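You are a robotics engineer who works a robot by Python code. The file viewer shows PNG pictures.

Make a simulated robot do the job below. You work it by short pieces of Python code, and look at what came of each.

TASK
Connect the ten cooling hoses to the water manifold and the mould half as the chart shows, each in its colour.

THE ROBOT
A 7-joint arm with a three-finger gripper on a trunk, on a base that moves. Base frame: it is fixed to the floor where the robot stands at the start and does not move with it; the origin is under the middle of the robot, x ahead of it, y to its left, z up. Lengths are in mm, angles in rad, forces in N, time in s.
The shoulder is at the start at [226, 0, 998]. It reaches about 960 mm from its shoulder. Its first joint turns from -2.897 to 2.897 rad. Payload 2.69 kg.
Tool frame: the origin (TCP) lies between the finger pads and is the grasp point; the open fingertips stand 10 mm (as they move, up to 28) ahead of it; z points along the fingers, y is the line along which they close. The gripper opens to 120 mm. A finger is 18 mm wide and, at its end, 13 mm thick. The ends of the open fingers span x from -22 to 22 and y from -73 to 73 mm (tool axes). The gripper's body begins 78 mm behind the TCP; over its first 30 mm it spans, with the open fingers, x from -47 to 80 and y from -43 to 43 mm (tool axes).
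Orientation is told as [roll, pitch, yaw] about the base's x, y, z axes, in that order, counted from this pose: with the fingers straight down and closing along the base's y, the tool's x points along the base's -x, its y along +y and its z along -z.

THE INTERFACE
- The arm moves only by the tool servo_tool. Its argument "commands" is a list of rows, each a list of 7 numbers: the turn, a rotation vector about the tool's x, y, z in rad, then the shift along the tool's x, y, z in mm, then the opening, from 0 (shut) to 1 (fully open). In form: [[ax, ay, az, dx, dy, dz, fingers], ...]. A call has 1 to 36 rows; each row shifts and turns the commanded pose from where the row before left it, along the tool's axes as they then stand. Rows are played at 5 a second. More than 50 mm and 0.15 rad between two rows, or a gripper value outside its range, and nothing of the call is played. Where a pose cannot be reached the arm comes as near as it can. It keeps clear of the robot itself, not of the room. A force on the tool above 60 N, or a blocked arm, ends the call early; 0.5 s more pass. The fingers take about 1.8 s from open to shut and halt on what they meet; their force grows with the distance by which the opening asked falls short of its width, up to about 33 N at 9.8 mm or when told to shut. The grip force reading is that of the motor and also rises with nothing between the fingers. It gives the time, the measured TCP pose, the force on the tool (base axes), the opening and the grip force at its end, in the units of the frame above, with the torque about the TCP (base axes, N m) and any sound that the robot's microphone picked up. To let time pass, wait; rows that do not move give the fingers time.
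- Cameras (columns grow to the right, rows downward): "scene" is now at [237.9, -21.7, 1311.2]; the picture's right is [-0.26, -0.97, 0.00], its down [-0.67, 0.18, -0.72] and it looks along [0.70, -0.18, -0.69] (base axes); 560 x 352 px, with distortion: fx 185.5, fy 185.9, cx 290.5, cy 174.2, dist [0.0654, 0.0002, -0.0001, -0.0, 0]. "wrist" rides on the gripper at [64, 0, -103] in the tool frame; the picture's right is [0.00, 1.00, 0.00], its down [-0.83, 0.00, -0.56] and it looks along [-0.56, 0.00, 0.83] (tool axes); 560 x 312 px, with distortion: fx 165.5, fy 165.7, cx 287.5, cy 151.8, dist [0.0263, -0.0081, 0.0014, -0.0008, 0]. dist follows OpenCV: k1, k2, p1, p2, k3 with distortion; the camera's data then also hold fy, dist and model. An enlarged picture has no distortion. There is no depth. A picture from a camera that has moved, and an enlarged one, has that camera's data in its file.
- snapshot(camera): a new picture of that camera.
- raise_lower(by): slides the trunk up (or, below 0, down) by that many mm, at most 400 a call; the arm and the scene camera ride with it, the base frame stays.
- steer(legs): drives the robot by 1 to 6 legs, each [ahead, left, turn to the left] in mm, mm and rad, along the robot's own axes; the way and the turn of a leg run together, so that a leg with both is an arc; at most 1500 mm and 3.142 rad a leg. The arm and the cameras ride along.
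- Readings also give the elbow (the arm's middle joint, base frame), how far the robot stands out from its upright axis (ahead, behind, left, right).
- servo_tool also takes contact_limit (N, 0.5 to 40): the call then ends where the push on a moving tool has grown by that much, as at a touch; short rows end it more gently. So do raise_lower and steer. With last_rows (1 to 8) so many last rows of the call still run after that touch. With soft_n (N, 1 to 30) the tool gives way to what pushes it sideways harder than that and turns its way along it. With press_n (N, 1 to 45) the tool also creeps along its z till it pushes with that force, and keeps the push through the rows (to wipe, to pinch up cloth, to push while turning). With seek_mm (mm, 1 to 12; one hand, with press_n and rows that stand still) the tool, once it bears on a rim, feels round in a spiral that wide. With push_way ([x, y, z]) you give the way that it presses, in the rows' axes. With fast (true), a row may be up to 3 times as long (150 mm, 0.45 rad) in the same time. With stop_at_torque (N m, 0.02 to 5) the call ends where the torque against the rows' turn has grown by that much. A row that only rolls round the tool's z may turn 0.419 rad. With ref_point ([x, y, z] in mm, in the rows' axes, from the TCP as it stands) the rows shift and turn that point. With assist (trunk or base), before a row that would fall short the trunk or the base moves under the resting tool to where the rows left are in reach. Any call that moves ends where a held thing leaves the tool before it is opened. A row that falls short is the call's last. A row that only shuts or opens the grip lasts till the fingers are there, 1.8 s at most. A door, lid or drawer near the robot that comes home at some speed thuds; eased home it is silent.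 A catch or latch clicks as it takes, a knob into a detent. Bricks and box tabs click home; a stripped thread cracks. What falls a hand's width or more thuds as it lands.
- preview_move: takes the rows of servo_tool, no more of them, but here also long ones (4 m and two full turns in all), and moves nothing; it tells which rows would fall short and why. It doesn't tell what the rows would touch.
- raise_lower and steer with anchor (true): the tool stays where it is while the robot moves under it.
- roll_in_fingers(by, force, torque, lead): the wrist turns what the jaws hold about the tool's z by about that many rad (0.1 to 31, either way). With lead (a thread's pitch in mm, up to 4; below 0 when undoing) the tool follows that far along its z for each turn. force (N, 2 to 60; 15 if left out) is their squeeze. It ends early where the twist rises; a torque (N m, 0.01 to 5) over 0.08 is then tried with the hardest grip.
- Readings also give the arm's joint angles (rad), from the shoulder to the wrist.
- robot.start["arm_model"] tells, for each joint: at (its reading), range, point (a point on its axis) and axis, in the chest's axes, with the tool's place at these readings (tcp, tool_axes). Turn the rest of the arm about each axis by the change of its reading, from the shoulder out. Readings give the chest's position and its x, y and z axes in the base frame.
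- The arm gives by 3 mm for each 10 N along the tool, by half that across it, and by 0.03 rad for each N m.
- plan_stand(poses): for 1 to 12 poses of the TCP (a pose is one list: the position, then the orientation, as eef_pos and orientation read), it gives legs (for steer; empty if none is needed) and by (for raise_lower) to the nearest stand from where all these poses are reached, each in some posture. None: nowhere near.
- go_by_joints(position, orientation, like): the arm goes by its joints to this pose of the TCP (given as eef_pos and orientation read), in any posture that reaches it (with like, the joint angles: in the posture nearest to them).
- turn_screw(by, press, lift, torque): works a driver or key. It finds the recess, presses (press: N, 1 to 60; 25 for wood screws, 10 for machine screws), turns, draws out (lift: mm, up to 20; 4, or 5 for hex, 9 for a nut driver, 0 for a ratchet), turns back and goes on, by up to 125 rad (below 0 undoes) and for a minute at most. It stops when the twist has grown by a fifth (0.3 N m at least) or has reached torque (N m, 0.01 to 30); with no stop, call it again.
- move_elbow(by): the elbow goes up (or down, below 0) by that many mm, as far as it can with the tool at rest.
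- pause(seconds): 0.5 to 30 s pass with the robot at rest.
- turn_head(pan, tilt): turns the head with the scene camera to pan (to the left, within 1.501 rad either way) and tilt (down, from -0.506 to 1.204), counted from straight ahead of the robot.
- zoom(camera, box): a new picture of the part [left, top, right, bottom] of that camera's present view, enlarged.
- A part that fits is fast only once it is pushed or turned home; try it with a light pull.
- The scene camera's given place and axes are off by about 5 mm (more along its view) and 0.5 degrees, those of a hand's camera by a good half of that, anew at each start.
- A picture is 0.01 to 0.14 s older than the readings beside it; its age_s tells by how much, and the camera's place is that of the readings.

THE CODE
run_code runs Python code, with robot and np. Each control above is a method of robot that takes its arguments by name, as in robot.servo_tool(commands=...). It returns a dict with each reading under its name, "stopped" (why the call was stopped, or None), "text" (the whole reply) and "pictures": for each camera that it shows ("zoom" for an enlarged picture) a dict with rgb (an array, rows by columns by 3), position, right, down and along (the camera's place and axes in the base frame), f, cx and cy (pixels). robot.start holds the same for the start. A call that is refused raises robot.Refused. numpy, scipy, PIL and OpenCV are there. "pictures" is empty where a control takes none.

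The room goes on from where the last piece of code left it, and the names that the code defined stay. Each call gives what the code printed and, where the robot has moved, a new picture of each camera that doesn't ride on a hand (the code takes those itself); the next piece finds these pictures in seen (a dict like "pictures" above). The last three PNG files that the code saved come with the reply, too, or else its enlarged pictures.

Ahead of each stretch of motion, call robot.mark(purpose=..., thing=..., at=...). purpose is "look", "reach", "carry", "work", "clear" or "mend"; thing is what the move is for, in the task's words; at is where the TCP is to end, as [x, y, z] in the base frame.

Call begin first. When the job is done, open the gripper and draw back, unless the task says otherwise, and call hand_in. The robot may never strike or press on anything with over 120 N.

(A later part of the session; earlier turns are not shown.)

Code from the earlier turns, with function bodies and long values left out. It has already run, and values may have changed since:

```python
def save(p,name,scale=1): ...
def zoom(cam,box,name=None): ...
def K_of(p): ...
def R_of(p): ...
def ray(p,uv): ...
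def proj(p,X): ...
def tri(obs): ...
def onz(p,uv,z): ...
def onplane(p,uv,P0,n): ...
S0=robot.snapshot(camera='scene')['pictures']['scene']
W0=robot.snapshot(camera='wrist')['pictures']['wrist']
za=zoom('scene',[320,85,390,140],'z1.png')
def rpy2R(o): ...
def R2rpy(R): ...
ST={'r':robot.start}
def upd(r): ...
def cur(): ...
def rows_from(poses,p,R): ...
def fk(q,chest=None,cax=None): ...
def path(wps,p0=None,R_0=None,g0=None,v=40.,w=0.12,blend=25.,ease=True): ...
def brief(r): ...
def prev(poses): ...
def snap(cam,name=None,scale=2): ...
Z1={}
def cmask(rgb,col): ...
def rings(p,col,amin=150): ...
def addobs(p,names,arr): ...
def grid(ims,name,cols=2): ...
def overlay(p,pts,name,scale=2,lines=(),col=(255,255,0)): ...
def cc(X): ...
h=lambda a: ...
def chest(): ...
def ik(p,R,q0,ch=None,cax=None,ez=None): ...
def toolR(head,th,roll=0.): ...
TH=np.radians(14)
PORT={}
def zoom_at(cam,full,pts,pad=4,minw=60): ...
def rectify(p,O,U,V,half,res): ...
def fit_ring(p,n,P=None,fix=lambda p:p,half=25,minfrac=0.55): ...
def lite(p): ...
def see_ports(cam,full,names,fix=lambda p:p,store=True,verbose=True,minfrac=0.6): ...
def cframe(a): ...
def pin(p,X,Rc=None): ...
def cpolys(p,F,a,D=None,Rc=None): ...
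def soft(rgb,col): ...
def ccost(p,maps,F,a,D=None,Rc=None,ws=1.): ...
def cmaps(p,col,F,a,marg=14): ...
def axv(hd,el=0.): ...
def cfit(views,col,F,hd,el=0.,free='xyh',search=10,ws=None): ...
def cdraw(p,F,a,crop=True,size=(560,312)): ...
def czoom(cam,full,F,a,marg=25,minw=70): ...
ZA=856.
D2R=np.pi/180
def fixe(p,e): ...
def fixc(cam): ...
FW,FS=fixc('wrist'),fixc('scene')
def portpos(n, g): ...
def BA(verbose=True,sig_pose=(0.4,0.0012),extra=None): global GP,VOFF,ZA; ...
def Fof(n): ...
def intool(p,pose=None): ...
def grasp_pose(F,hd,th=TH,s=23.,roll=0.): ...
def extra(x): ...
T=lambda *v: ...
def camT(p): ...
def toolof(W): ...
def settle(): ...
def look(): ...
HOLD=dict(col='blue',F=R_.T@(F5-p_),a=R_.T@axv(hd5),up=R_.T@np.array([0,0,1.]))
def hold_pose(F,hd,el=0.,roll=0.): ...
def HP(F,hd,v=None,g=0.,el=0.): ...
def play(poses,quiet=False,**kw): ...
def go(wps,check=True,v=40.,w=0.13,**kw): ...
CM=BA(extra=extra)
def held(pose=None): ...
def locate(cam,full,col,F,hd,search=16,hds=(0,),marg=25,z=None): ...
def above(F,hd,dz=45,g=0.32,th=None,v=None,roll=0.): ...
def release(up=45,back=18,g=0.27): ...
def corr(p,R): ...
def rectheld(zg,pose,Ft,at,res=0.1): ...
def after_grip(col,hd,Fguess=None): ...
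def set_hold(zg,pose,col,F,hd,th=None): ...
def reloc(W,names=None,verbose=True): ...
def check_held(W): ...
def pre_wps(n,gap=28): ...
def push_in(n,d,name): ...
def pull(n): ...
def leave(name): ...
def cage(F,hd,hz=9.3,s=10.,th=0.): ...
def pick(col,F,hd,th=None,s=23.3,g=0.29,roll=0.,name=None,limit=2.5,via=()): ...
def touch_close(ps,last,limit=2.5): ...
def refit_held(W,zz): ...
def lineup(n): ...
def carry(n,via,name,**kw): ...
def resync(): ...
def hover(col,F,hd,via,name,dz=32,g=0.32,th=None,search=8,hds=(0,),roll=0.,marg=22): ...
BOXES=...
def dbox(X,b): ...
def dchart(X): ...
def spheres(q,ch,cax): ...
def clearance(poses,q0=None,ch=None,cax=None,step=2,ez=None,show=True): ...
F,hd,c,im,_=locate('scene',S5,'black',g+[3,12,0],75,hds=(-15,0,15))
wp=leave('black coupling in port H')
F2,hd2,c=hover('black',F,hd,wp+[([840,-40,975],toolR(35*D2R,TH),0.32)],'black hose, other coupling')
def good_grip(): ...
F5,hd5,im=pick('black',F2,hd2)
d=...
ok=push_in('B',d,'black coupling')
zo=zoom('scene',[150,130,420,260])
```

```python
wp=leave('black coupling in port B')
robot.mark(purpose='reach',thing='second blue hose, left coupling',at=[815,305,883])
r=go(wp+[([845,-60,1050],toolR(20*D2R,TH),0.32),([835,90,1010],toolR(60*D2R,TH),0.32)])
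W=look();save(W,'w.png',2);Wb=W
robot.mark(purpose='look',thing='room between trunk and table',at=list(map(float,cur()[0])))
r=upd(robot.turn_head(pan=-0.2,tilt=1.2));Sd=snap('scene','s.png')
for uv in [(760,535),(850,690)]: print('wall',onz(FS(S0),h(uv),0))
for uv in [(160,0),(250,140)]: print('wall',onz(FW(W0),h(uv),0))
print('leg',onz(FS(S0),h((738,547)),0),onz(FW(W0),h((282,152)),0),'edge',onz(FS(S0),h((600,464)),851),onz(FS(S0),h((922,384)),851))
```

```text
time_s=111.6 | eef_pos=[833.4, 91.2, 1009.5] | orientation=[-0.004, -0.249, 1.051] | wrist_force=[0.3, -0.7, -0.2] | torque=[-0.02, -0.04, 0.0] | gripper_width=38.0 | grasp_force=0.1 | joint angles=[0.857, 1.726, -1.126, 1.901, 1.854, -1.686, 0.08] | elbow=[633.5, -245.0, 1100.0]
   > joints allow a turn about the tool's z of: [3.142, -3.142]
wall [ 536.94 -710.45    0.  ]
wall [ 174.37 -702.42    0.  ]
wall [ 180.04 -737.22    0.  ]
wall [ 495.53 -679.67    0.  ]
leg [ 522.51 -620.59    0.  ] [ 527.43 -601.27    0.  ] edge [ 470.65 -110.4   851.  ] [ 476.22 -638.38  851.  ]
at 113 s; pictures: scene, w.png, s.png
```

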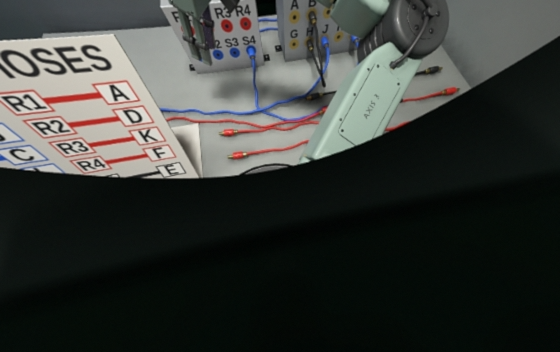

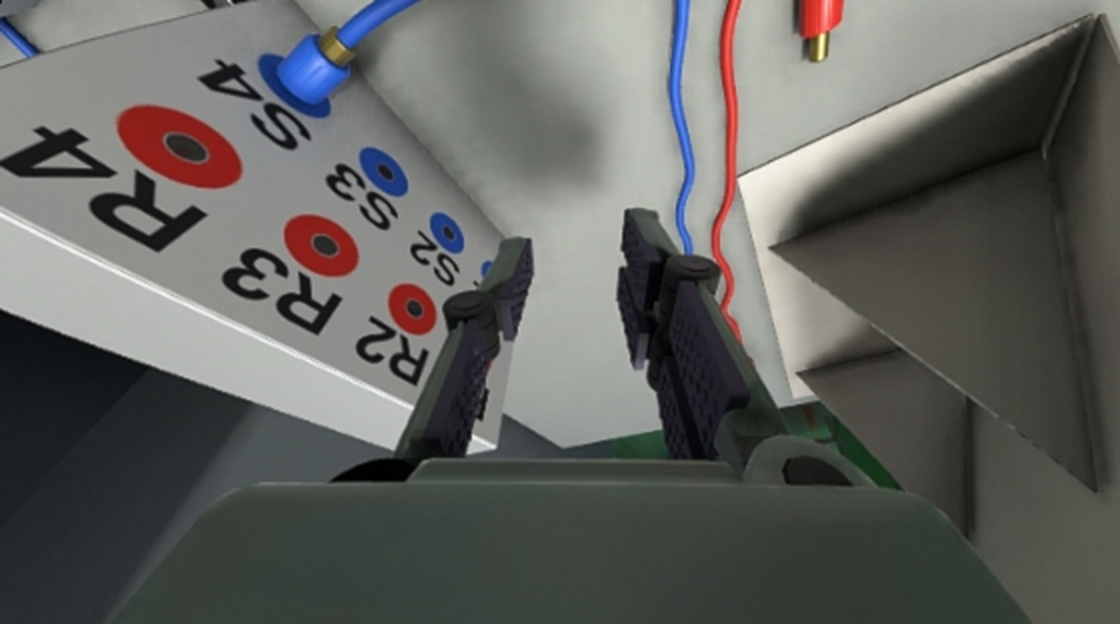

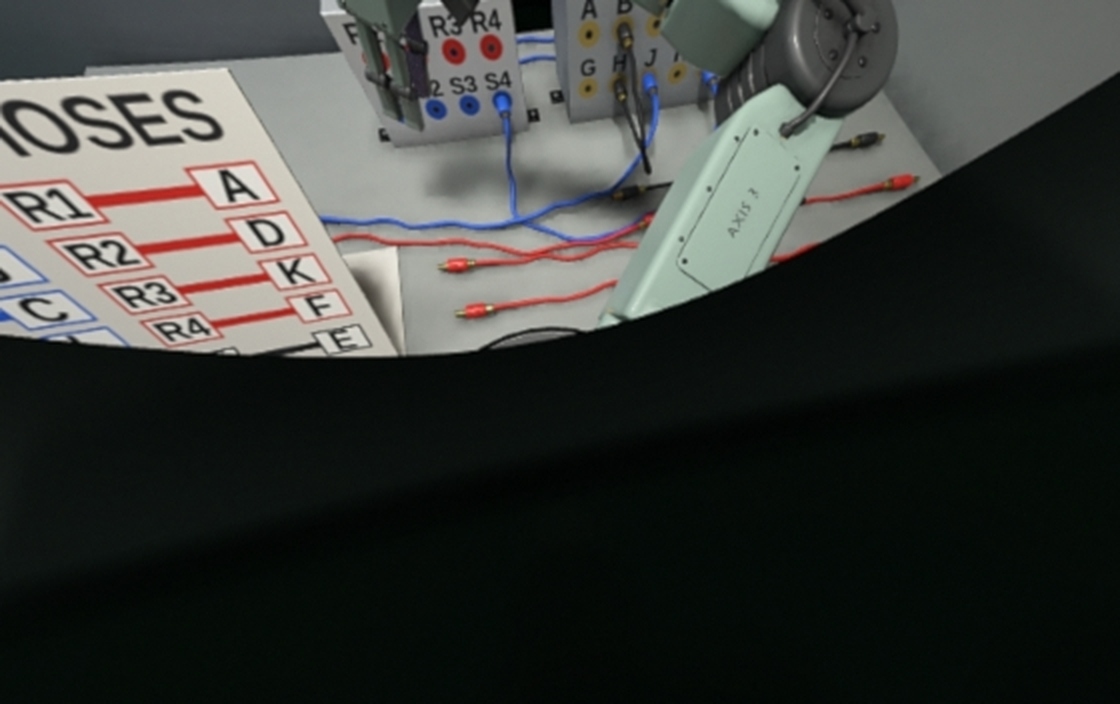

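```python
r=upd(robot.turn_head(pan=-0.1,tilt=0.80));S6=snap('scene')
p=FS(Z1['s_mould'])
print('mould top',onplane(p,(111,151),[937,0,0],[1,0,0]),onplane(p,(423,116),[937,0,0],[1,0,0]),onz(p,(90,101),1027))
for n,uv,uv2 in [('pin FL',(131,139),(126,69)),('pin FR',(393,110),(399,48)),('pin BL',(113,104),(109,40)),('pin BR',(359,80),(364,21))]:
    b=onz(p,uv,1027);print(n,b,onplane(p,uv2,b,[1,0,0]))
print('blue3',CM['blue3R'],'blue4',onz(FW(Z1['w_c']),(291,274),ZA),onz(FW(Z1['w_c']),(263,255),ZA),onz(FS(za),(178,129),ZA),onz(FS(za),(220,150),ZA))
for bx,by in[(260,-215),(290,-215),(290,-240),(310,-215)]:
    ch=np.array([bx+126,by,1035.]);print('base',bx,by)
    for n,F,hd,th,roll in[('blue3',[1099,-548,ZA],-90,13,0),('blue4',[1150,-533,ZA],-90,3,-10),('blue2L',[815,330,ZA],80,14,0)]:
        gp,gR=grasp_pose(F,hd*D2R,th*D2R,roll=roll*D2R)
        for ez in(1070,1130):
            print('  ',n,ez,np.round(gR[:,2],2),end=' ');q=clearance([(gp,gR)],q0=[0.8,1.65,-1.3,1.0,1.5,-1.6,1.3 if hd<0 else -0.3],ch=ch,cax=np.eye(3),ez=ez)
```

```text
mould top [ 937.   -114.43 1026.91] [ 937.   -413.22 1027.6 ] [1062.13 -115.18 1027.  ]
pin FL [ 958.26 -136.35 1027.  ] [ 958.26 -136.62 1086.04]
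pin FR [ 960.25 -392.97 1027.  ] [ 960.25 -389.96 1082.18]
pin BL [1048.05 -135.64 1027.  ] [1048.05 -137.21 1084.15]
pin BR [1047.2 -393.7 1027. ] [1047.2  -391.86 1082.3 ]
blue3 [1098.86 -535.72  860.06] blue4 [1150.49 -519.2   860.06] [1097.43 -536.17  860.06] [1143.19 -546.25  860.06] [1096.07 -562.52  860.06]
base 260 -215
   blue3 1070 [ 0.   -0.22 -0.97] ik err 0.0 max|q| [0.89 1.66 1.49 0.99 1.38 1.71 1.65] {'mould': (18, 'cam'), 'pinFR': (11, 'fore'), 'pinBR': (11, 'fore')}
   blue3 1130 [ 0.   -0.22 -0.97] ik err 0.0 max|q| [0.86 1.87 1.89 0.99 1.77 1.5  1.65] {'mould': (18, 'cam'), 'pinFR': (12, 'fore'), 'pinBR': (12, 'fore')}
   blue4 1070 [-0.17 -0.05 -0.98] ik err 27.9 max|q| [0.48 1.67 1.49 0.2  1.4  1.73 1.27] {'mould': (-12, 'fore'), 'pinFR': (-55, 'fore'), 'pinBR': (-25, 'fore'), 'backwall': (25, 'fore')}
   blue4 1130 [-0.17 -0.05 -0.98] ik err 27.9 max|q| [0.47 1.65 1.25 0.19 1.15 1.78 1.26] {'mould': (-12, 'fore'), 'pinFR': (-55, 'fore'), 'pinBR': (-25, 'fore'), 'backwall': (25, 'fore')}
   blue2L 1070 [ 0.04  0.24 -0.97] ik err 0.0 max|q| [0.19 1.66 1.46 1.55 1.57 1.45 0.36] {'manifold': (53, 'elbow'), 'mould': (29, 'elbow'), 'pinFL': (33, 'elbow'), 'chart': (49, 'fore')}
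   blue2L 1130 [ 0.04  0.24 -0.97] ik err 0.0 max|q| [0.19 1.85 1.66 1.55 1.77 1.26 0.34] {'mould': (64, 'elbow'), 'pinFL': (50, 'elbow'), 'chart': (49, 'fore')}
base 290 -215
   blue3 1070 [ 0.   -0.22 -0.97] ik err 0.0 max|q| [0.99 1.66 1.49 1.17 1.39 1.72 1.72] {'mould': (18, 'cam'), 'pinFR': (20, 'fore'), 'pinBR': (14, 'fore')}
   blue3 1130 [ 0.   -0.22 -0.97] ik err 0.0 max|q| [0.98 1.86 1.79 1.17 1.7  1.52 1.73] {'mould': (18, 'cam'), 'pinFR': (21, 'fore'), 'pinBR': (15, 'fore')}
   blue4 1070 [-0.17 -0.05 -0.98] ik err 9.8 max|q| [0.49 1.66 1.41 0.2  1.32 1.81 1.25] {'mould': (-17, 'fore'), 'pinFR': (-50, 'fore'), 'pinBR': (-30, 'fore'), 'backwall': (0, 'fore')}
   blue4 1130 [-0.17 -0.05 -0.98] ik err 9.9 max|q| [0.47 1.63 0.98 0.18 0.88 1.87 1.22] {'mould': (-16, 'fore'), 'pinFR': (-51, 'fore'), 'pinBR': (-31, 'fore'), 'backwall': (0, 'fore')}
   blue2L 1070 [ 0.04  0.24 -0.97] ik err 0.0 max|q| [0.2  1.66 1.46 1.62 1.56 1.46 0.44] {'manifold': (29, 'elbow'), 'mould': (2, 'elbow'), 'pinFL': (5, 'elbow'), 'chart': (49, 'fore')}
   blue2L 1130 [ 0.04  0.24 -0.97] ik err 0.0 max|q| [0.2  1.84 1.64 1.62 1.74 1.27 0.43] {'mould': (42, 'elbow'), 'pinFL': (23, 'elbow'), 'chart': (49, 'fore')}
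base 290 -240
   blue3 1070 [ 0.   -0.22 -0.97] ik err 0.0 max|q| [0.98 1.66 1.48 1.22 1.4  1.73 1.78] {'mould': (18, 'cam'), 'pinFR': (28, 'fore'), 'pinBR': (17, 'fore')}
   blue3 1130 [ 0.   -0.22 -0.97] ik err 0.0 max|q| [0.97 1.86 1.77 1.22 1.69 1.54 1.79] {'mould': (18, 'cam'), 'pinFR': (29, 'fore'), 'pinBR': (18, 'fore')}
   blue4 1070 [-0.17 -0.05 -0.98] ik err 3.8 max|q| [0.46 1.66 1.41 0.2  1.33 1.83 1.28] {'mould': (-17, 'fore'), 'pinFR': (-55, 'fore'), 'pinBR': (-24, 'fore'), 'backwall': (-9, 'fore')}
   blue4 1130 [-0.17 -0.05 -0.98] ik err 3.9 max|q| [0.43 1.78 2.57 0.24 2.48 1.71 1.26] {'mould': (-12, 'fore'), 'pinFR': (-53, 'fore'), 'pinBR': (-22, 'fore'), 'backwall': (-9, 'fore')}
   blue2L 1070 [ 0.04  0.24 -0.97] ik err 0.0 max|q| [0.27 1.66 1.47 1.53 1.56 1.45 0.42] {'manifold': (36, 'elbow'), 'mould': (9, 'elbow'), 'pinFL': (13, 'elbow'), 'chart': (49, 'fore')}
   blue2L 1130 [ 0.04  0.24 -0.97] ik err 0.0 max|q| [0.27 1.85 1.66 1.53 1.76 1.27 0.4 ] {'mould': (48, 'elbow'), 'pinFL': (30, 'elbow'), 'chart': (49, 'fore')}
base 310 -215
   blue3 1070 [ 0.   -0.22 -0.97] ik err 0.0 max|q| [1.06 1.66 1.48 1.27 1.4  1.73 1.76] {'mould': (18, 'cam'), 'pinFR': (25, 'fore'), 'pinBR': (16, 'fore')}
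   blue3 1130 [ 0.   -0.22 -0.97] ik err 0.0 max|q| [1.05 1.86 1.75 1.27 1.67 1.53 1.77] {'mould': (18, 'cam'), 'pinFR': (26, 'fore'), 'pinBR': (17, 'fore')}
   blue4 1070 [-0.17 -0.05 -0.98] ik err 0.0 max|q| [0.6  1.66 1.47 0.39 1.42 1.85 1.34] {'mould': (-18, 'fore'), 'pinFR': (-41, 'fore'), 'pinBR': (-14, 'fore'), 'backwall': (-14, 'fore')}
   blue4 1130 [-0.17 -0.05 -0.98] ik err 0.4 max|q| [0.51 1.85 2.57 0.4  2.49 1.65 1.27] {'mould': (6, 'fore'), 'pinFR': (-38, 'fore'), 'pinBR': (-17, 'fore'), 'backwall': (-14, 'fore')}
   blue2L 1070 [ 0.04  0.24 -0.97] ik err 0.0 max|q| [0.21 1.66 1.46 1.67 1.55 1.46 0.49] {'manifold': (14, 'elbow'), 'mould': (-15, 'elbow'), 'pinFL': (-12, 'elbow'), 'chart': (49, 'fore')}
   blue2L 1130 [ 0.04  0.24 -0.97] ik err 0.0 max|q| [0.21 1.84 1.62 1.67 1.73 1.28 0.48] {'manifold': (60, 'elbow'), 'mould': (30, 'elbow'), 'pinFL': (7, 'elbow'), 'chart': (49, 'fore')}
at 114 s; pictures: scene
```

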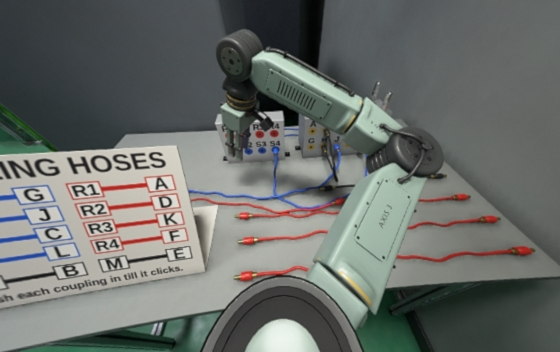

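```python
BOXES.update({'manifold':([936,-44,850],[990,175,1028]),'mould':([937,-414,850],[1063,-114,1028]),'plate':([960,-370,1020],[1045,-160,1048]),'pinFL':([950,-146,1020],[968,-128,1086]),'pinFR':([950,-401,1020],[968,-383,1086]),'pinBL':([1038,-146,1020],[1056,-128,1086]),'pinBR':([1038,-401,1020],[1056,-383,1086])})
def test(bx,by,n,F,hd,th,roll,ez=1080):
    gp,gR=grasp_pose(F,hd*D2R,th*D2R,roll=roll*D2R);print(bx,by,n,'roll',roll,'ez',ez,np.round(gR[:,2],2),end=' ')
    return clearance([(gp,gR)],q0=[0.8,1.65,-1.3,1.0,1.5,-1.6,1.3 if hd<0 else -0.3],ch=np.array([bx+126,by,1035.]),cax=np.eye(3),ez=ez)
for roll in(0,6): test(152,0,'blue2L',[815,330,ZA],80,14,roll)
test(152,-100,'blue2L',[815,330,ZA],80,14,0);test(200,-100,'blue2L',[815,330,ZA],80,14,0)
for bx,by in[(270,-215),(290,-225),(300,-240)]:
    test(bx,by,'blue4',[1150,-533,ZA],-90,3,10);test(bx,by,'blue4',[1150,-533,ZA],-90,0,12);test(bx,by,'blue3',[1099,-548,ZA],-90,13,0)
Wc=FW(Wb);print([onz(Wc,h(uv),854) for uv in[(680,100),(690,170),(684,220),(688,250)]],[onz(Wc,h(uv),851) for uv in[(738,178),(770,245)]])
zb_=zoom('wrist',[320,90,400,220],'z1.png')
```

```text
152 0 blue2L roll 0 ez 1080 [ 0.04  0.24 -0.97] ik err 0.0 max|q| [0.4  1.69 1.46 1.83 1.7  1.4  0.05] {'chart': (33, 'fore')}
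152 0 blue2L roll 6 ez 1080 [-0.06  0.26 -0.96] ik err 0.0 max|q| [0.39 1.69 1.48 1.76 1.81 1.4  0.01] {'chart': (52, 'fore')}
152 -100 blue2L roll 0 ez 1080 [ 0.04  0.24 -0.97] ik err 0.0 max|q| [0.12 1.69 1.49 1.61 1.67 1.4  0.1 ] {'chart': (36, 'fore')}
200 -100 blue2L roll 0 ez 1080 [ 0.04  0.24 -0.97] ik err 0.0 max|q| [0.14 1.69 1.47 1.75 1.65 1.41 0.23] {'chart': (47, 'fore')}
270 -215 blue4 roll 10 ez 1080 [ 0.17 -0.05 -0.98] ik err 0.0 max|q| [0.9  1.7  1.57 0.92 1.61 1.47 1.61] {'mould': (43, 'fore'), 'pinFR': (31, 'fore'), 'pinBR': (38, 'fore'), 'backwall': (60, 'body')}
270 -215 blue4 roll 12 ez 1080 [ 0.21  0.   -0.98] ik err 0.0 max|q| [0.93 1.7  1.58 0.94 1.67 1.43 1.59] {'mould': (43, 'cam'), 'pinFR': (44, 'fore'), 'pinBR': (52, 'fore'), 'backwall': (63, 'body')}
270 -215 blue3 roll 0 ez 1080 [ 0.   -0.22 -0.97] ik err 0.0 max|q| [0.93 1.69 1.55 1.05 1.44 1.68 1.68] {'mould': (16, 'cam'), 'pinFR': (17, 'fore'), 'pinBR': (16, 'fore'), 'plate': (59, 'fore')}
290 -225 blue4 roll 10 ez 1080 [ 0.17 -0.05 -0.98] ik err 0.0 max|q| [0.98 1.69 1.55 1.08 1.6  1.48 1.69] {'mould': (46, 'cam'), 'pinFR': (43, 'fore'), 'pinBR': (44, 'fore'), 'backwall': (60, 'body')}
290 -225 blue4 roll 12 ez 1080 [ 0.21  0.   -0.98] ik err 0.0 max|q| [1.01 1.69 1.56 1.09 1.66 1.43 1.66] {'mould': (43, 'cam'), 'pinFR': (54, 'fore'), 'pinBR': (55, 'fore'), 'backwall': (63, 'body')}
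290 -225 blue3 roll 0 ez 1080 [ 0.   -0.22 -0.97] ik err 0.0 max|q| [0.99 1.69 1.53 1.19 1.45 1.69 1.75] {'mould': (16, 'cam'), 'pinFR': (26, 'fore'), 'pinBR': (19, 'fore'), 'plate': (63, 'fore')}
300 -240 blue4 roll 10 ez 1080 [ 0.17 -0.05 -0.98] ik err 0.0 max|q| [1.01 1.69 1.54 1.17 1.59 1.48 1.75] {'mould': (46, 'cam'), 'pinFR': (51, 'fore'), 'pinBR': (46, 'fore'), 'backwall': (60, 'body')}
300 -240 blue4 roll 12 ez 1080 [ 0.21  0.   -0.98] ik err 0.0 max|q| [1.04 1.69 1.55 1.19 1.64 1.43 1.72] {'mould': (43, 'cam'), 'pinFR': (62, 'fore'), 'pinBR': (58, 'fore'), 'backwall': (63, 'body')}
300 -240 blue3 roll 0 ez 1080 [ 0.   -0.22 -0.97] ik err 0.0 max|q| [1.02 1.69 1.52 1.27 1.45 1.71 1.81] {'mould': (16, 'cam'), 'pinFR': (33, 'fore'), 'pinBR': (21, 'fore'), 'plate': (66, 'fore')}
[array([767.31, 107.3 , 854.  ]), array([774.24, 156.81, 854.  ]), array([790.51, 197.85, 854.  ]), array([796.46, 231.51, 854.  ])] [array([743.72, 183.23, 851.  ]), array([730.07, 264.98, 851.  ])]
at 114 s; pictures: z1.png
```

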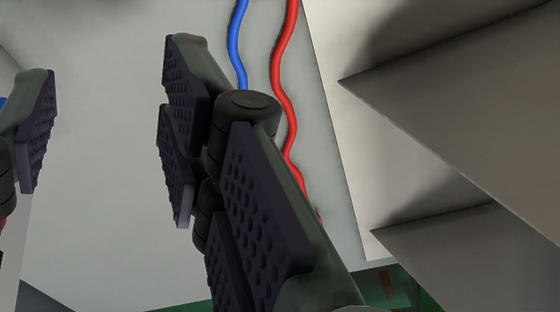

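```python
resync()
F2,hd2,c=hover('blue',np.array([817,332,ZA]),80,[([835,240,975],toolR(76*D2R,TH),0.32)],'second blue hose, left coupling',search=16,marg=30)
```

```text
time_s=116.1 | eef_pos=[810.8, 304.5, 913.4] | orientation=[-0.001, -0.242, 1.4] | wrist_force=[0.6, -0.1, -0.2] | torque=[0.03, 0.02, 0.01] | gripper_width=38.0 | grasp_force=0.0 | joint angles=[0.368, 1.656, -1.351, 1.794, 1.693, -1.522, 0.049] | elbow=[721.7, -94.3, 1067.7]
   > joints allow a turn about the tool's z of: [3.142, -2.967]
pose-cmd [-0.84 -1.12 -1.76] eef-cmd [-1.22  0.77 -1.55]
seen [819.96 330.41 859.95] 76.9 -646
at 116 s; pictures: scene, w.png, z1.png
```

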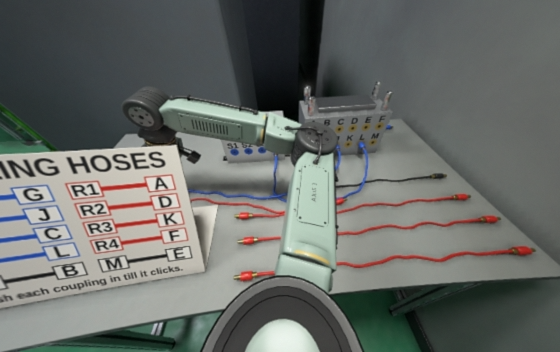

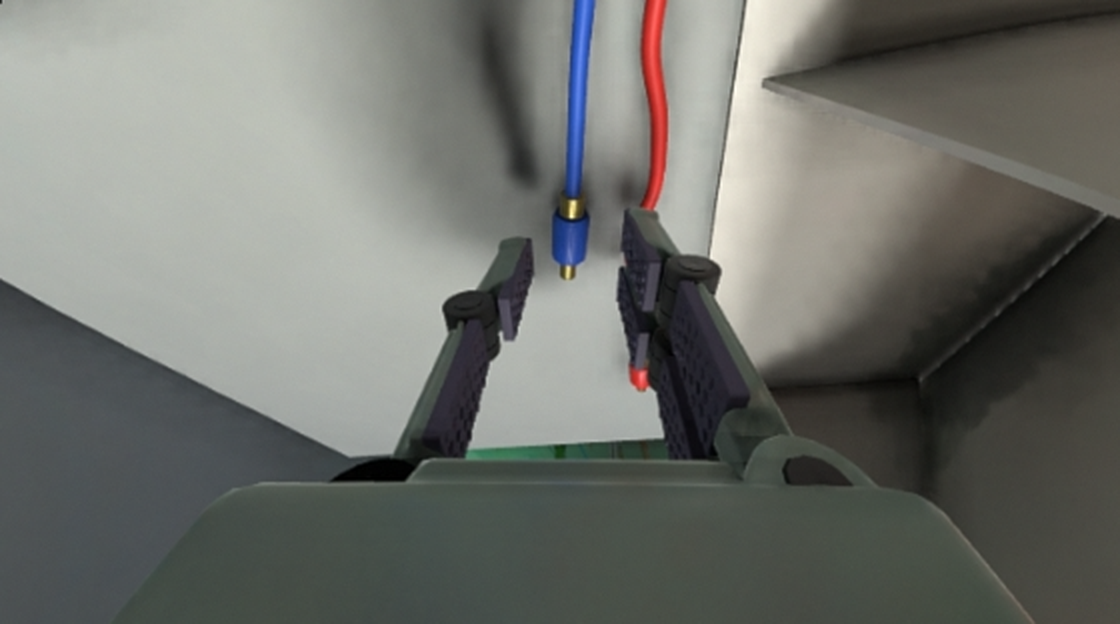

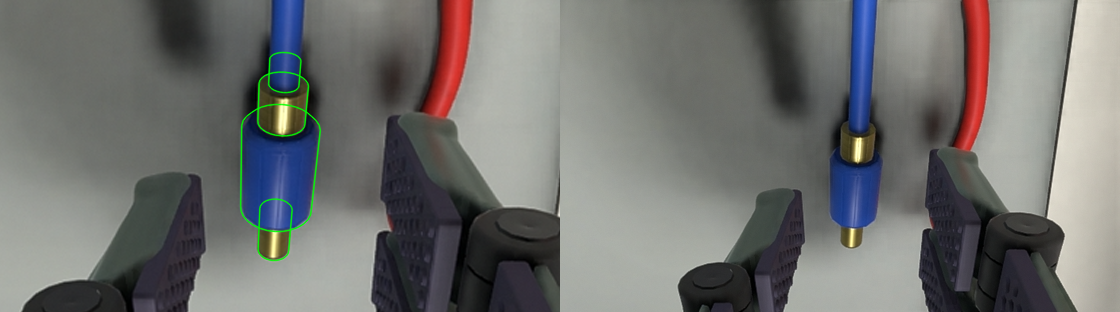

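```python
F5,hd5,im=pick('blue',F2,hd2);grid([im],'z2.png')
if good_grip():
    via=[HP(F5+[3,-4,30],hd5,20),HP([865,220,920],55),HP([872,115,918],10)]
    clearance(path(via+pre_wps('S2'),*ST['cmd']))
    d=carry('S2',via,'second blue hose coupling')
```

```text
time_s=119.9 | eef_pos=[814.7, 302.6, 882.1] | orientation=[0.009, -0.242, 1.34] | wrist_force=[0.4, 0.2, 0.4] | torque=[-0.02, 0.02, 0.03] | gripper_width=19.2 | grasp_force=32.4 | joint angles=[0.379, 1.618, -1.405, 1.817, 1.641, -1.478, 0.106] | elbow=[726.0, -100.0, 1053.1]
   > mean force: [-0.06, -0.45, 0.19]
   > joints allow a turn about the tool's z of: [2.967, -2.967]
   > a touch in row 10; it went on from row 11
held F [820.19 332.26 858.68] hd 77.2 cost -649 | tool F [-23.89   0.53  29.25] a [-970.8     5.07  239.82] s 24.6 zg 23.3 | free fit [-25.21   0.49  31.47] TCP z 881.3 cmd z 881.7
ik err 0.0 max|q| [0.82 1.77 1.4  2.01 1.7  1.58 1.17] {'manifold': (33, 'body'), 'chart': (34, 'fore')}
time_s=123.5 | eef_pos=[878.9, 91.0, 929.9] | orientation=[0.002, -0.235, -0.002] | wrist_force=[0.0, -0.5, -0.6] | torque=[-0.04, -0.03, -0.03] | gripper_width=19.1 | grasp_force=32.9 | joint angles=[0.784, 1.766, -1.379, 1.916, 1.606, -1.587, 1.155] | elbow=[650.5, -223.7, 1109.8]
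   > joints allow a turn about the tool's z of: [1.92, -4.014]
reloc ['S2', 'S4', 'R4'] shift [ 0.56  1.37 -0.  ] rot [-0.37 -0.03  0.42] cost 1.4
S2 tip to port [13.03 -0.65  0.3 ] axis [999.98   2.18  -6.41] pose-cmd [-0.89  0.72  0.  ]
in-hand change: along -0.0 side 0.0 yaw 0.5 deg, tip side 0.3 -594
at 123 s; pictures: scene, z2.png, w.png, z1.png
```

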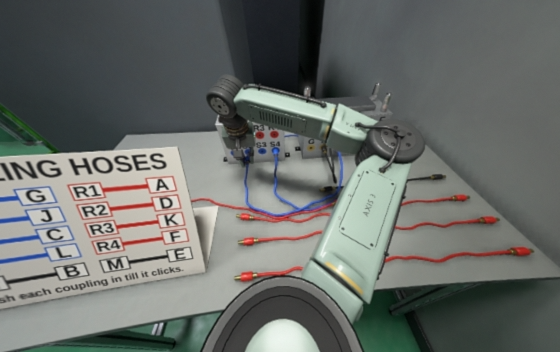

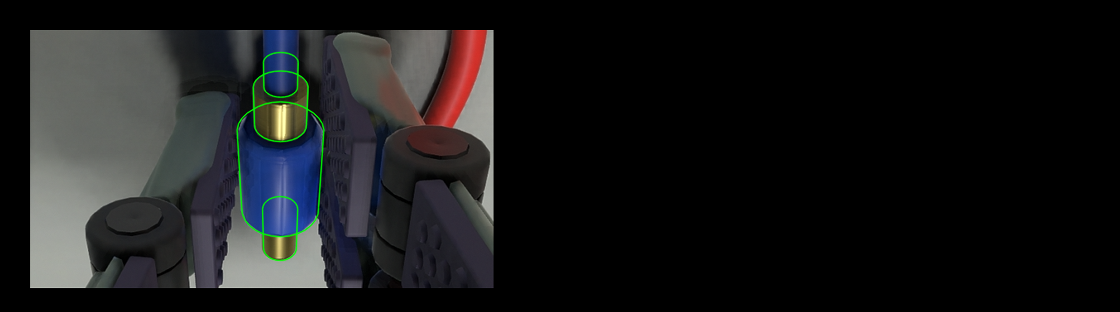

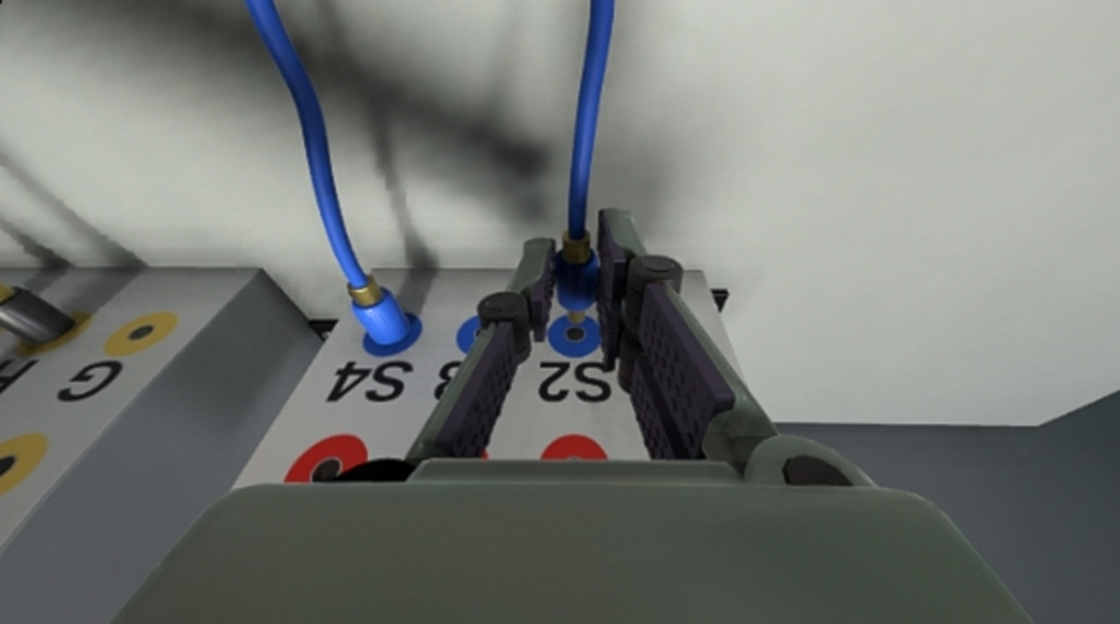

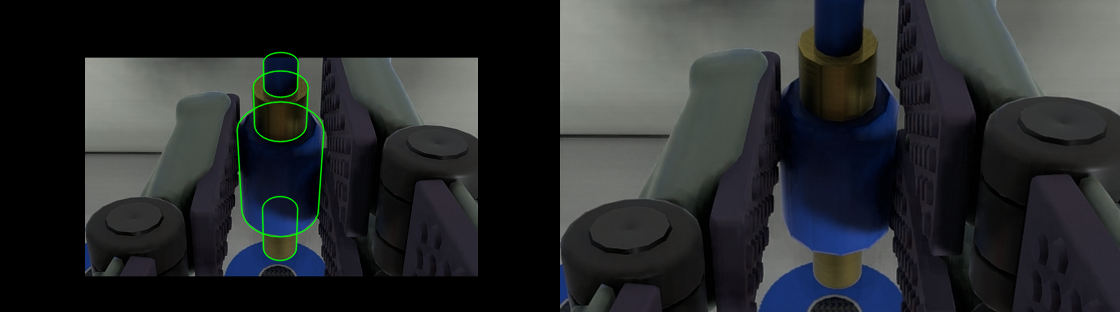

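```python
def pick(col,F,hd,th=None,s=23.3,g=0.29,roll=0.,name=None,limit=2.5,via=()):
    gp,gR=grasp_pose(F,hd*D2R,TH if th is None else th,s,roll);gp,gR=corr(gp,gR)
    if name: robot.mark(purpose='reach',thing=name,at=list(map(float,gp)))
    ps=path(list(via)+[(gp+[0,0,5],gR,g,9)],*ST['cmd'],ease=False)+[(gp+[0,0,5-1.5*k],gR,g) for k in range(1,10)]
    r=touch_close(ps,[0.],limit)
    return after_grip(col,hd,F)
ok=push_in('S2',d,'blue coupling');print(ok)
S5=snap('scene');zo=zoom('scene',[190,110,480,260]);save(zo,'z1.png',2)
g=onz(FS(S5),(437,177),ZA);F,hd,c,im,_=locate('scene',S5,'black',g+[0,-12,0],-90,hds=(-10,0,10));print(g,F,hd,c);grid([im],'z2.png')
```

```text
time_s=126.9 | eef_pos=[908.9, 89.9, 928.5] | orientation=[0.009, -0.22, -0.005] | wrist_force=[-14.4, 0.5, -0.5] | torque=[0.06, 0.31, -0.01] | gripper_width=19.1 | grasp_force=32.6 | joint angles=[0.737, 1.763, -1.401, 1.792, 1.606, -1.58, 1.075] | elbow=[661.6, -210.5, 1106.5]
   > joints allow a turn about the tool's z of: [1.92, -4.014]
   > heard: snap
pull force [10.19, 2.62, -3.69] gap [-0.79 -0.13  1.29] []
True
[ 781.04 -559.24  860.06] [ 781.62 -573.92  860.06] -90.29973441580422 -509.8659302105196
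at 128 s; pictures: scene, z1.png, z2.png
```

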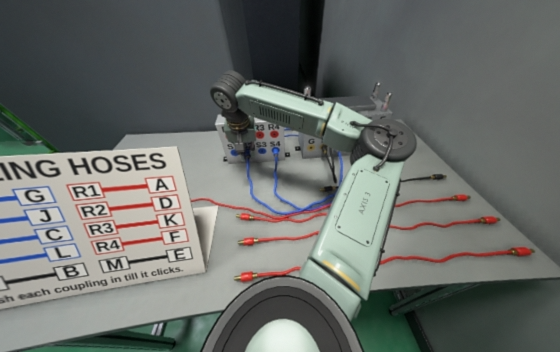

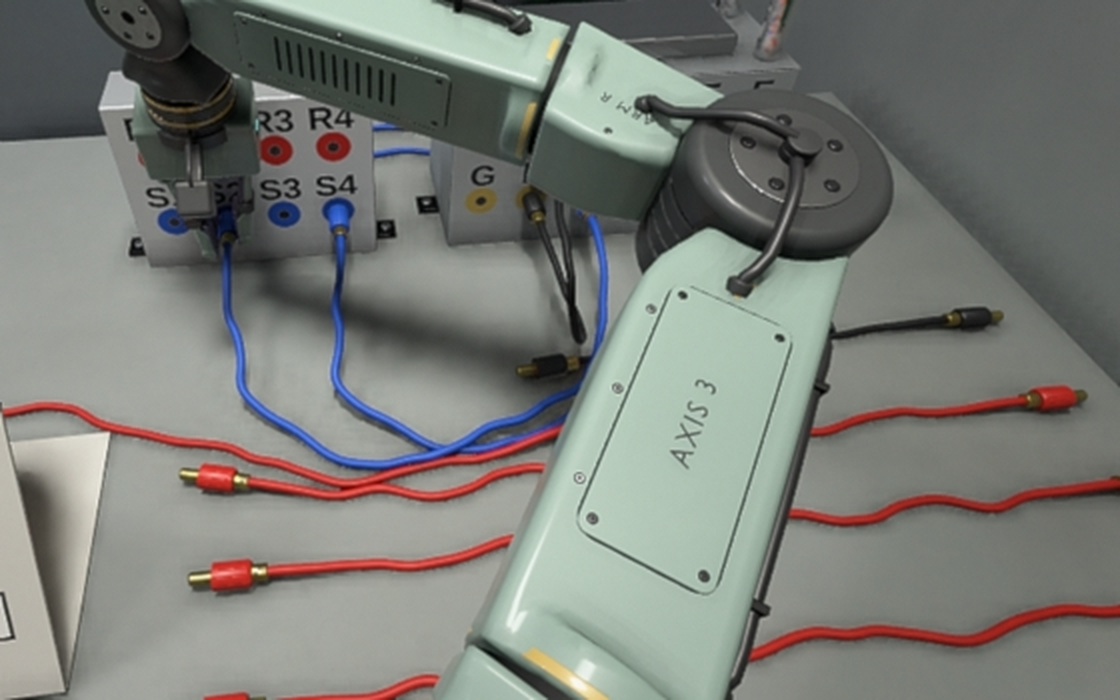

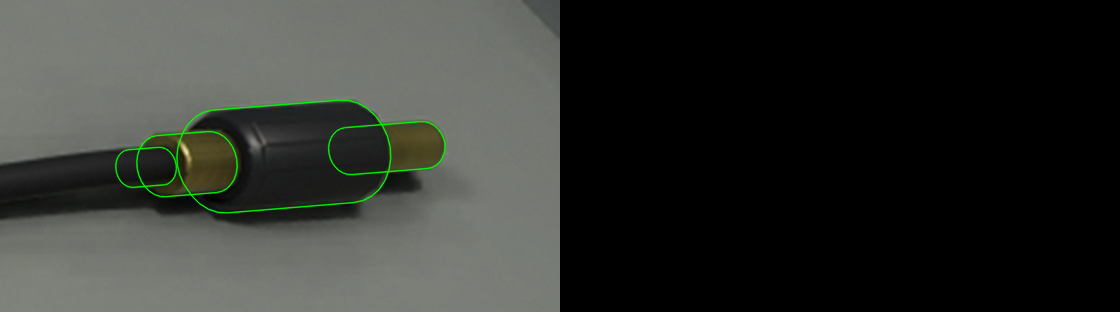

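```python
wp=leave('blue coupling in port S2')
F2,hd2,c=hover('black',F,hd,wp+[([820,-60,1045],toolR(-25*D2R,TH),0.32),([800,-300,1045],toolR(-65*D2R,TH),0.32)],'second black hose, right coupling')
S5=snap('scene');zo=zoom('scene',[230,110,480,260]);save(zo,'z2.png',2)
```

```text
time_s=133.2 | eef_pos=[780.5, -543.9, 916.6] | orientation=[-0.002, -0.247, -1.573] | wrist_force=[0.7, 0.2, -0.5] | torque=[0.0, 0.01, 0.0] | gripper_width=37.7 | grasp_force=0.2 | joint angles=[1.457, 1.707, -1.459, 1.147, 1.414, -1.656, 1.248] | elbow=[451.7, -345.2, 1082.6]
   > joints allow a turn about the tool's z of: [1.745, -4.189]
pose-cmd [-0.89  0.47  0.78] eef-cmd [-1.27  1.31  1.65]
seen [ 782.33 -573.49  859.62] -90.7 -550
at 133 s; pictures: scene, w.png, z1.png, z2.png
```

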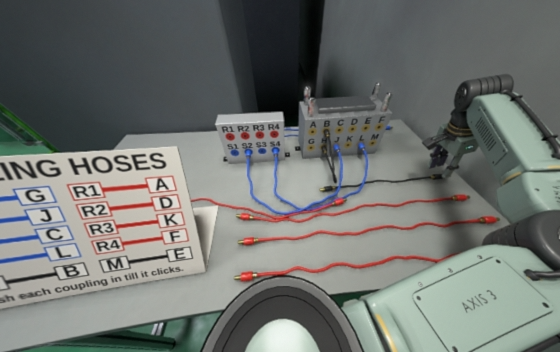

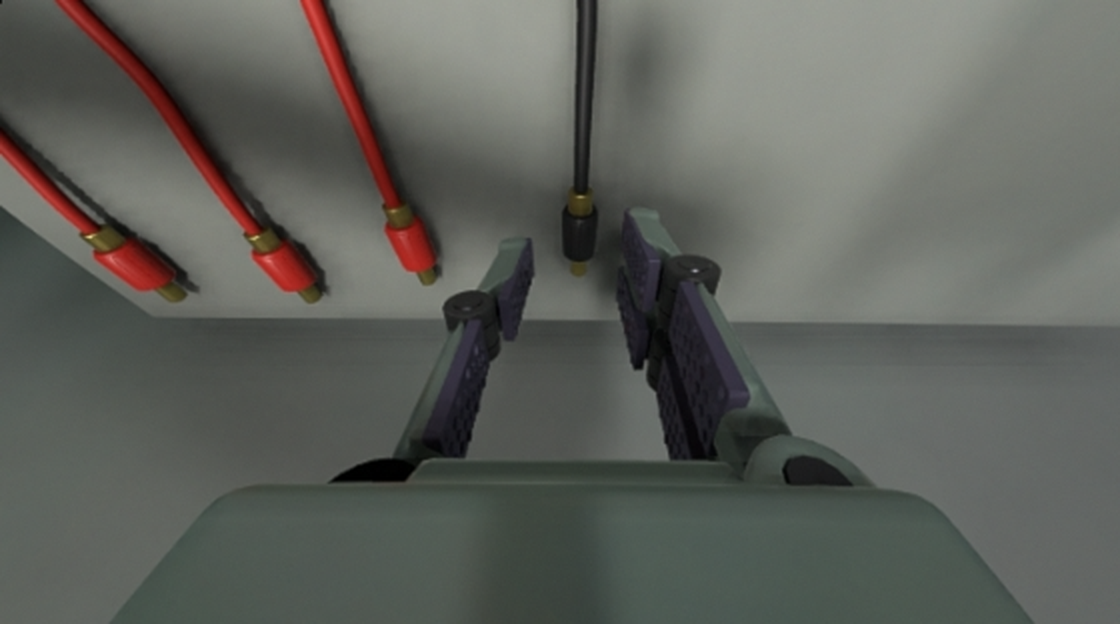

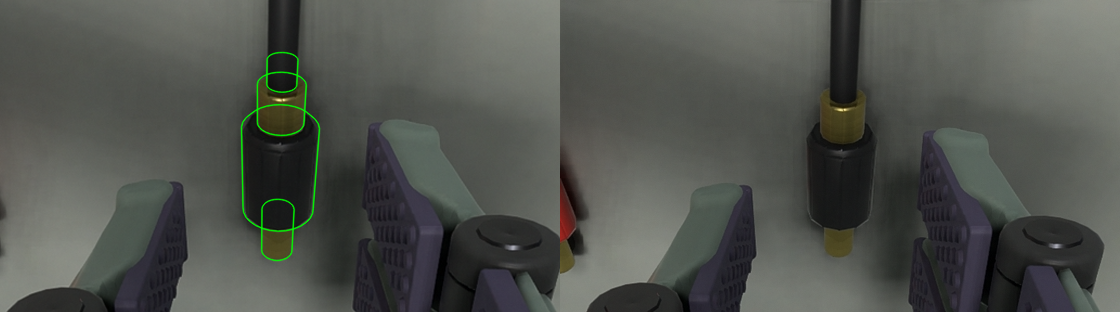

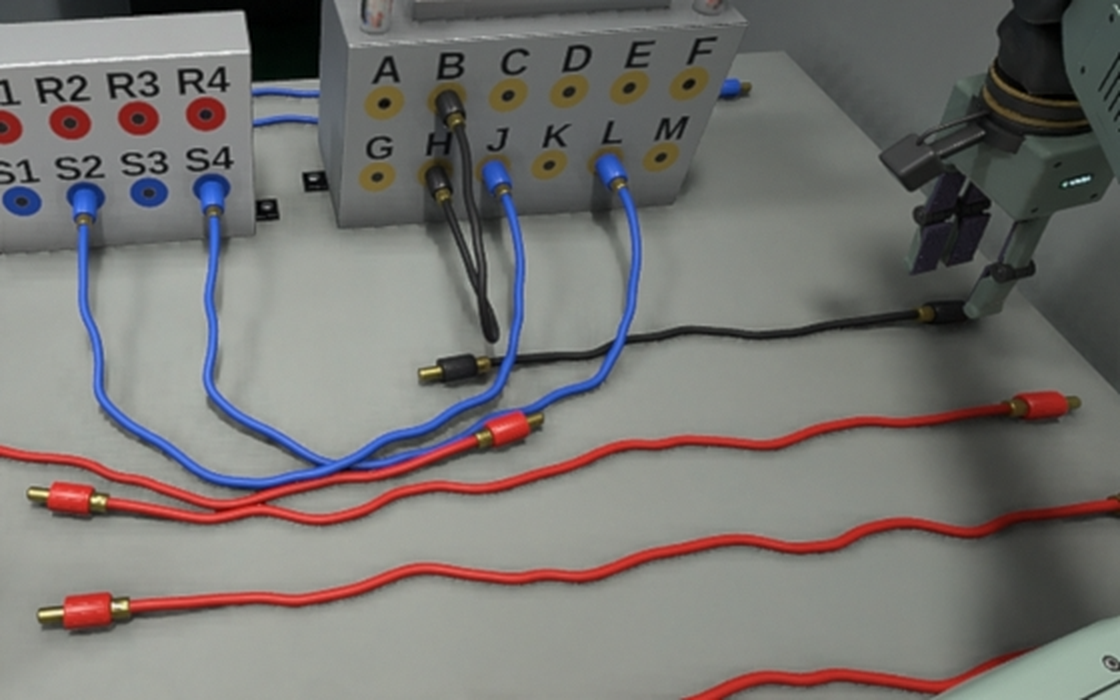

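```python
robot.mark(purpose='reach',thing='second black hose, right coupling',at=list(map(float,above(F2,hd2,0)[0])))
r=upd(robot.steer(legs=[[122,-218,0]],anchor=True));print(r['text'])
r=upd(robot.turn_head(pan=-0.1,tilt=0.80)) if False else r
W=look();save(W,'w.png',2);S5=snap('scene','s.png')
```

```text
time_s: 138.9
eef_pos: [781.2, -543.7, 917.6]
orientation: [-0.001, -0.247, -1.573]
wrist_force: [0.1, 0.3, -0.1]
torque: [0.0, 0.03, -0.03]
gripper_width: 37.7
grasp_force: 0.0
joint angles: [1.848, 1.693, -1.318, 2.143, 1.578, -1.792, 1.861]
elbow: [436.6, -570.4, 1085.5]
trunk travel left (down, up): [-609.0, 4.0]
robot x, y, heading: [273.3, -216.2, -0.002]
stands out: [554.0, 306.0, 306.0, 419.0]
chest position: [399.0, -217.1, 1031.3]
chest axes: [[1.0, 0.0001, 0.0002], [-0.0001, 1.0, -0.0002], [-0.0002, 0.0002, 1.0]]
head pan, tilt: [-0.099, 0.801]
at 139 s; pictures: scene, w.png, s.png
```

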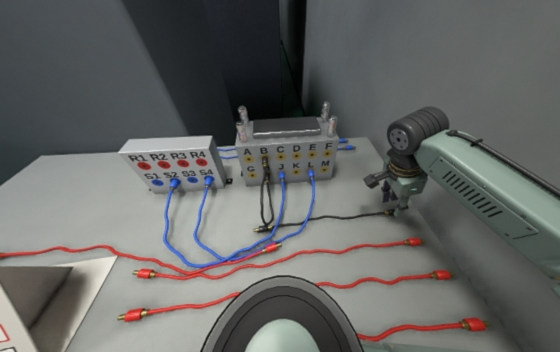

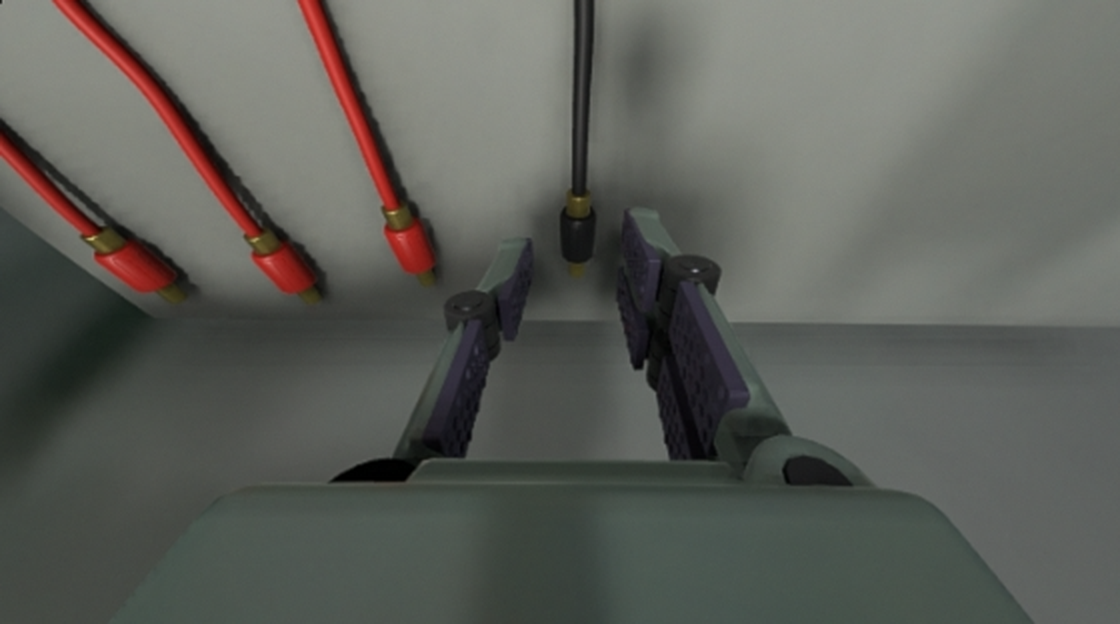

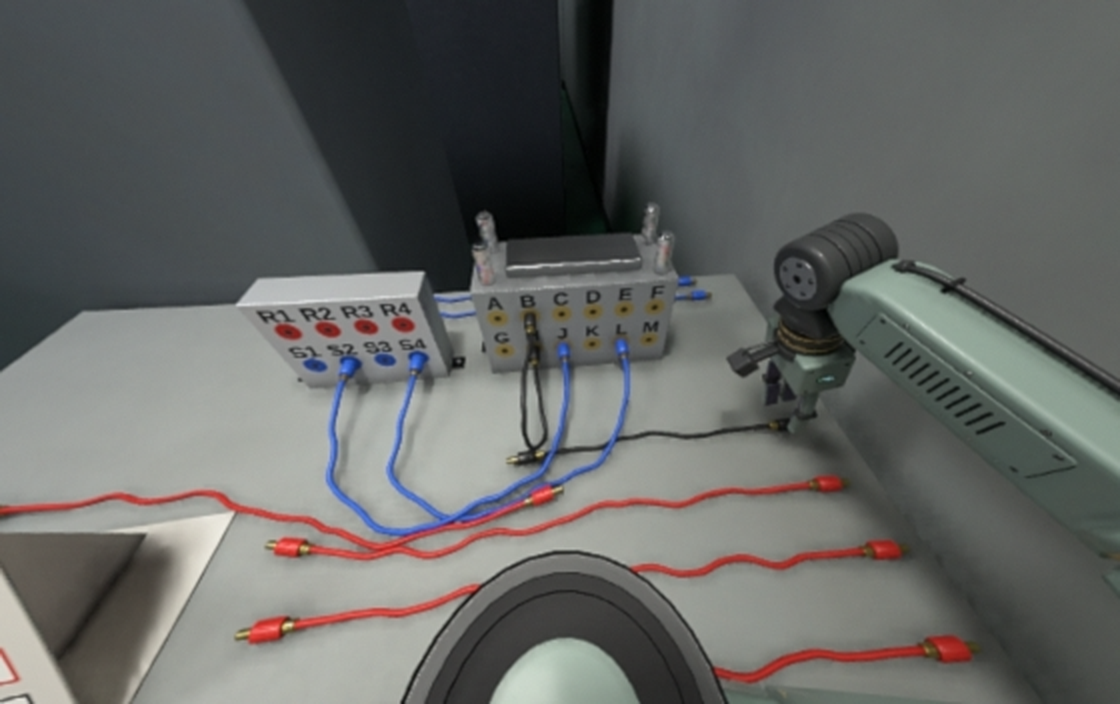

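```python
dzz=resync();F2,hd2,c,im2,zz=locate('wrist',W,'black',F2,hd2,search=0,marg=15,z=ZA+dzz);print(F2,hd2,c)
F5,hd5,im=pick('black',F2,hd2);grid([im2,im],'z1.png');print(good_grip())
up=[HP(F5+[5,-3,28],hd5,20),HP([850,-595,950],-72),HP([880,-590,1110],-50,el=18),HP([930,-570,1230],-25,el=34),HP([1050,-545,1275],0,el=38)]
down=[HP([960,-545,1150],0,el=22),HP([880,-535,1025],0,el=5),HP([850,-430,945],0)]
ps=path(up+down+pre_wps('M'),*ST['cmd']);clearance(ps);prev(ps)
```

```text
[ 781.53 -575.54  859.92] -90.79049664940786 -580.7506767436583
time_s=142.5 | eef_pos=[781.8, -546.0, 882.8] | orientation=[0.003, -0.245, -1.585] | wrist_force=[0.2, 0.4, 0.9] | torque=[0.0, -0.03, 0.02] | gripper_width=19.3 | grasp_force=32.8 | joint angles=[1.864, 1.7, -1.415, 2.168, 1.531, -1.7, 1.881] | elbow=[431.3, -570.0, 1084.3]
   > mean force: [0.24, 0.19, 0.08]
   > joints allow a turn about the tool's z of: [1.047, -4.887]
   > a touch in row 9; it went on from row 14
held F [ 782.71 -574.72  859.63] hd -90.6 cost -526 | tool F [-21.86   0.3   28.83] a [-970.33    0.31  241.77] s 22.5 zg 23.4 | free fit [-22.23   0.31  29.53] TCP z 882.3 cmd z 882.6
True
ik err 0.0 max|q| [1.86 1.91 1.4  2.25 1.8  1.74 1.88] {'mould': (31, 'body'), 'pinFR': (48, 'body'), 'wall': (42, 'elbow'), 'plate': (54, 'body')}
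every row is in reach
at 143 s; pictures: scene, z1.png
```

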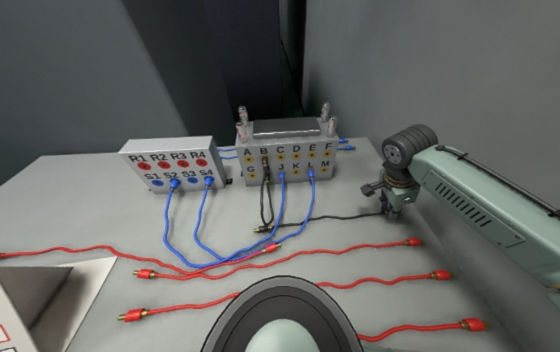

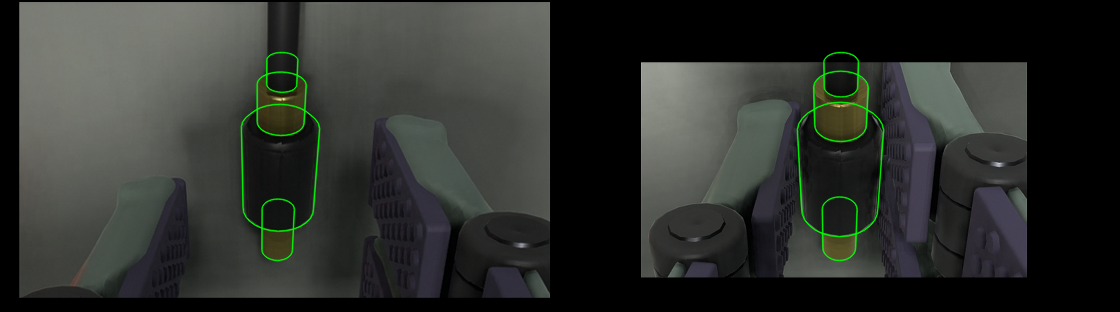

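```python
robot.mark(purpose='carry',thing='second black hose coupling to mould port M',at=list(map(float,HP(PORT['M']-[28,0,0],0)[0])))
r=go(up,v=30)
W=look();save(W,'w.png',2);S5=snap('scene','s.png')
```

```text
time_s=146.8 | eef_pos=[1014.6, -544.4, 1274.5] | orientation=[0.0, -0.91, -0.004] | wrist_force=[-0.6, 0.3, -0.2] | torque=[-0.02, 0.0, 0.0] | gripper_width=19.3 | grasp_force=32.9 | joint angles=[1.424, 1.869, -0.815, 1.361, 1.669, -1.445, 0.106] | elbow=[573.9, -546.7, 1162.0]
   > joints allow a turn about the tool's z of: [2.793, -2.967]
at 148 s; pictures: scene, w.png, s.png
```

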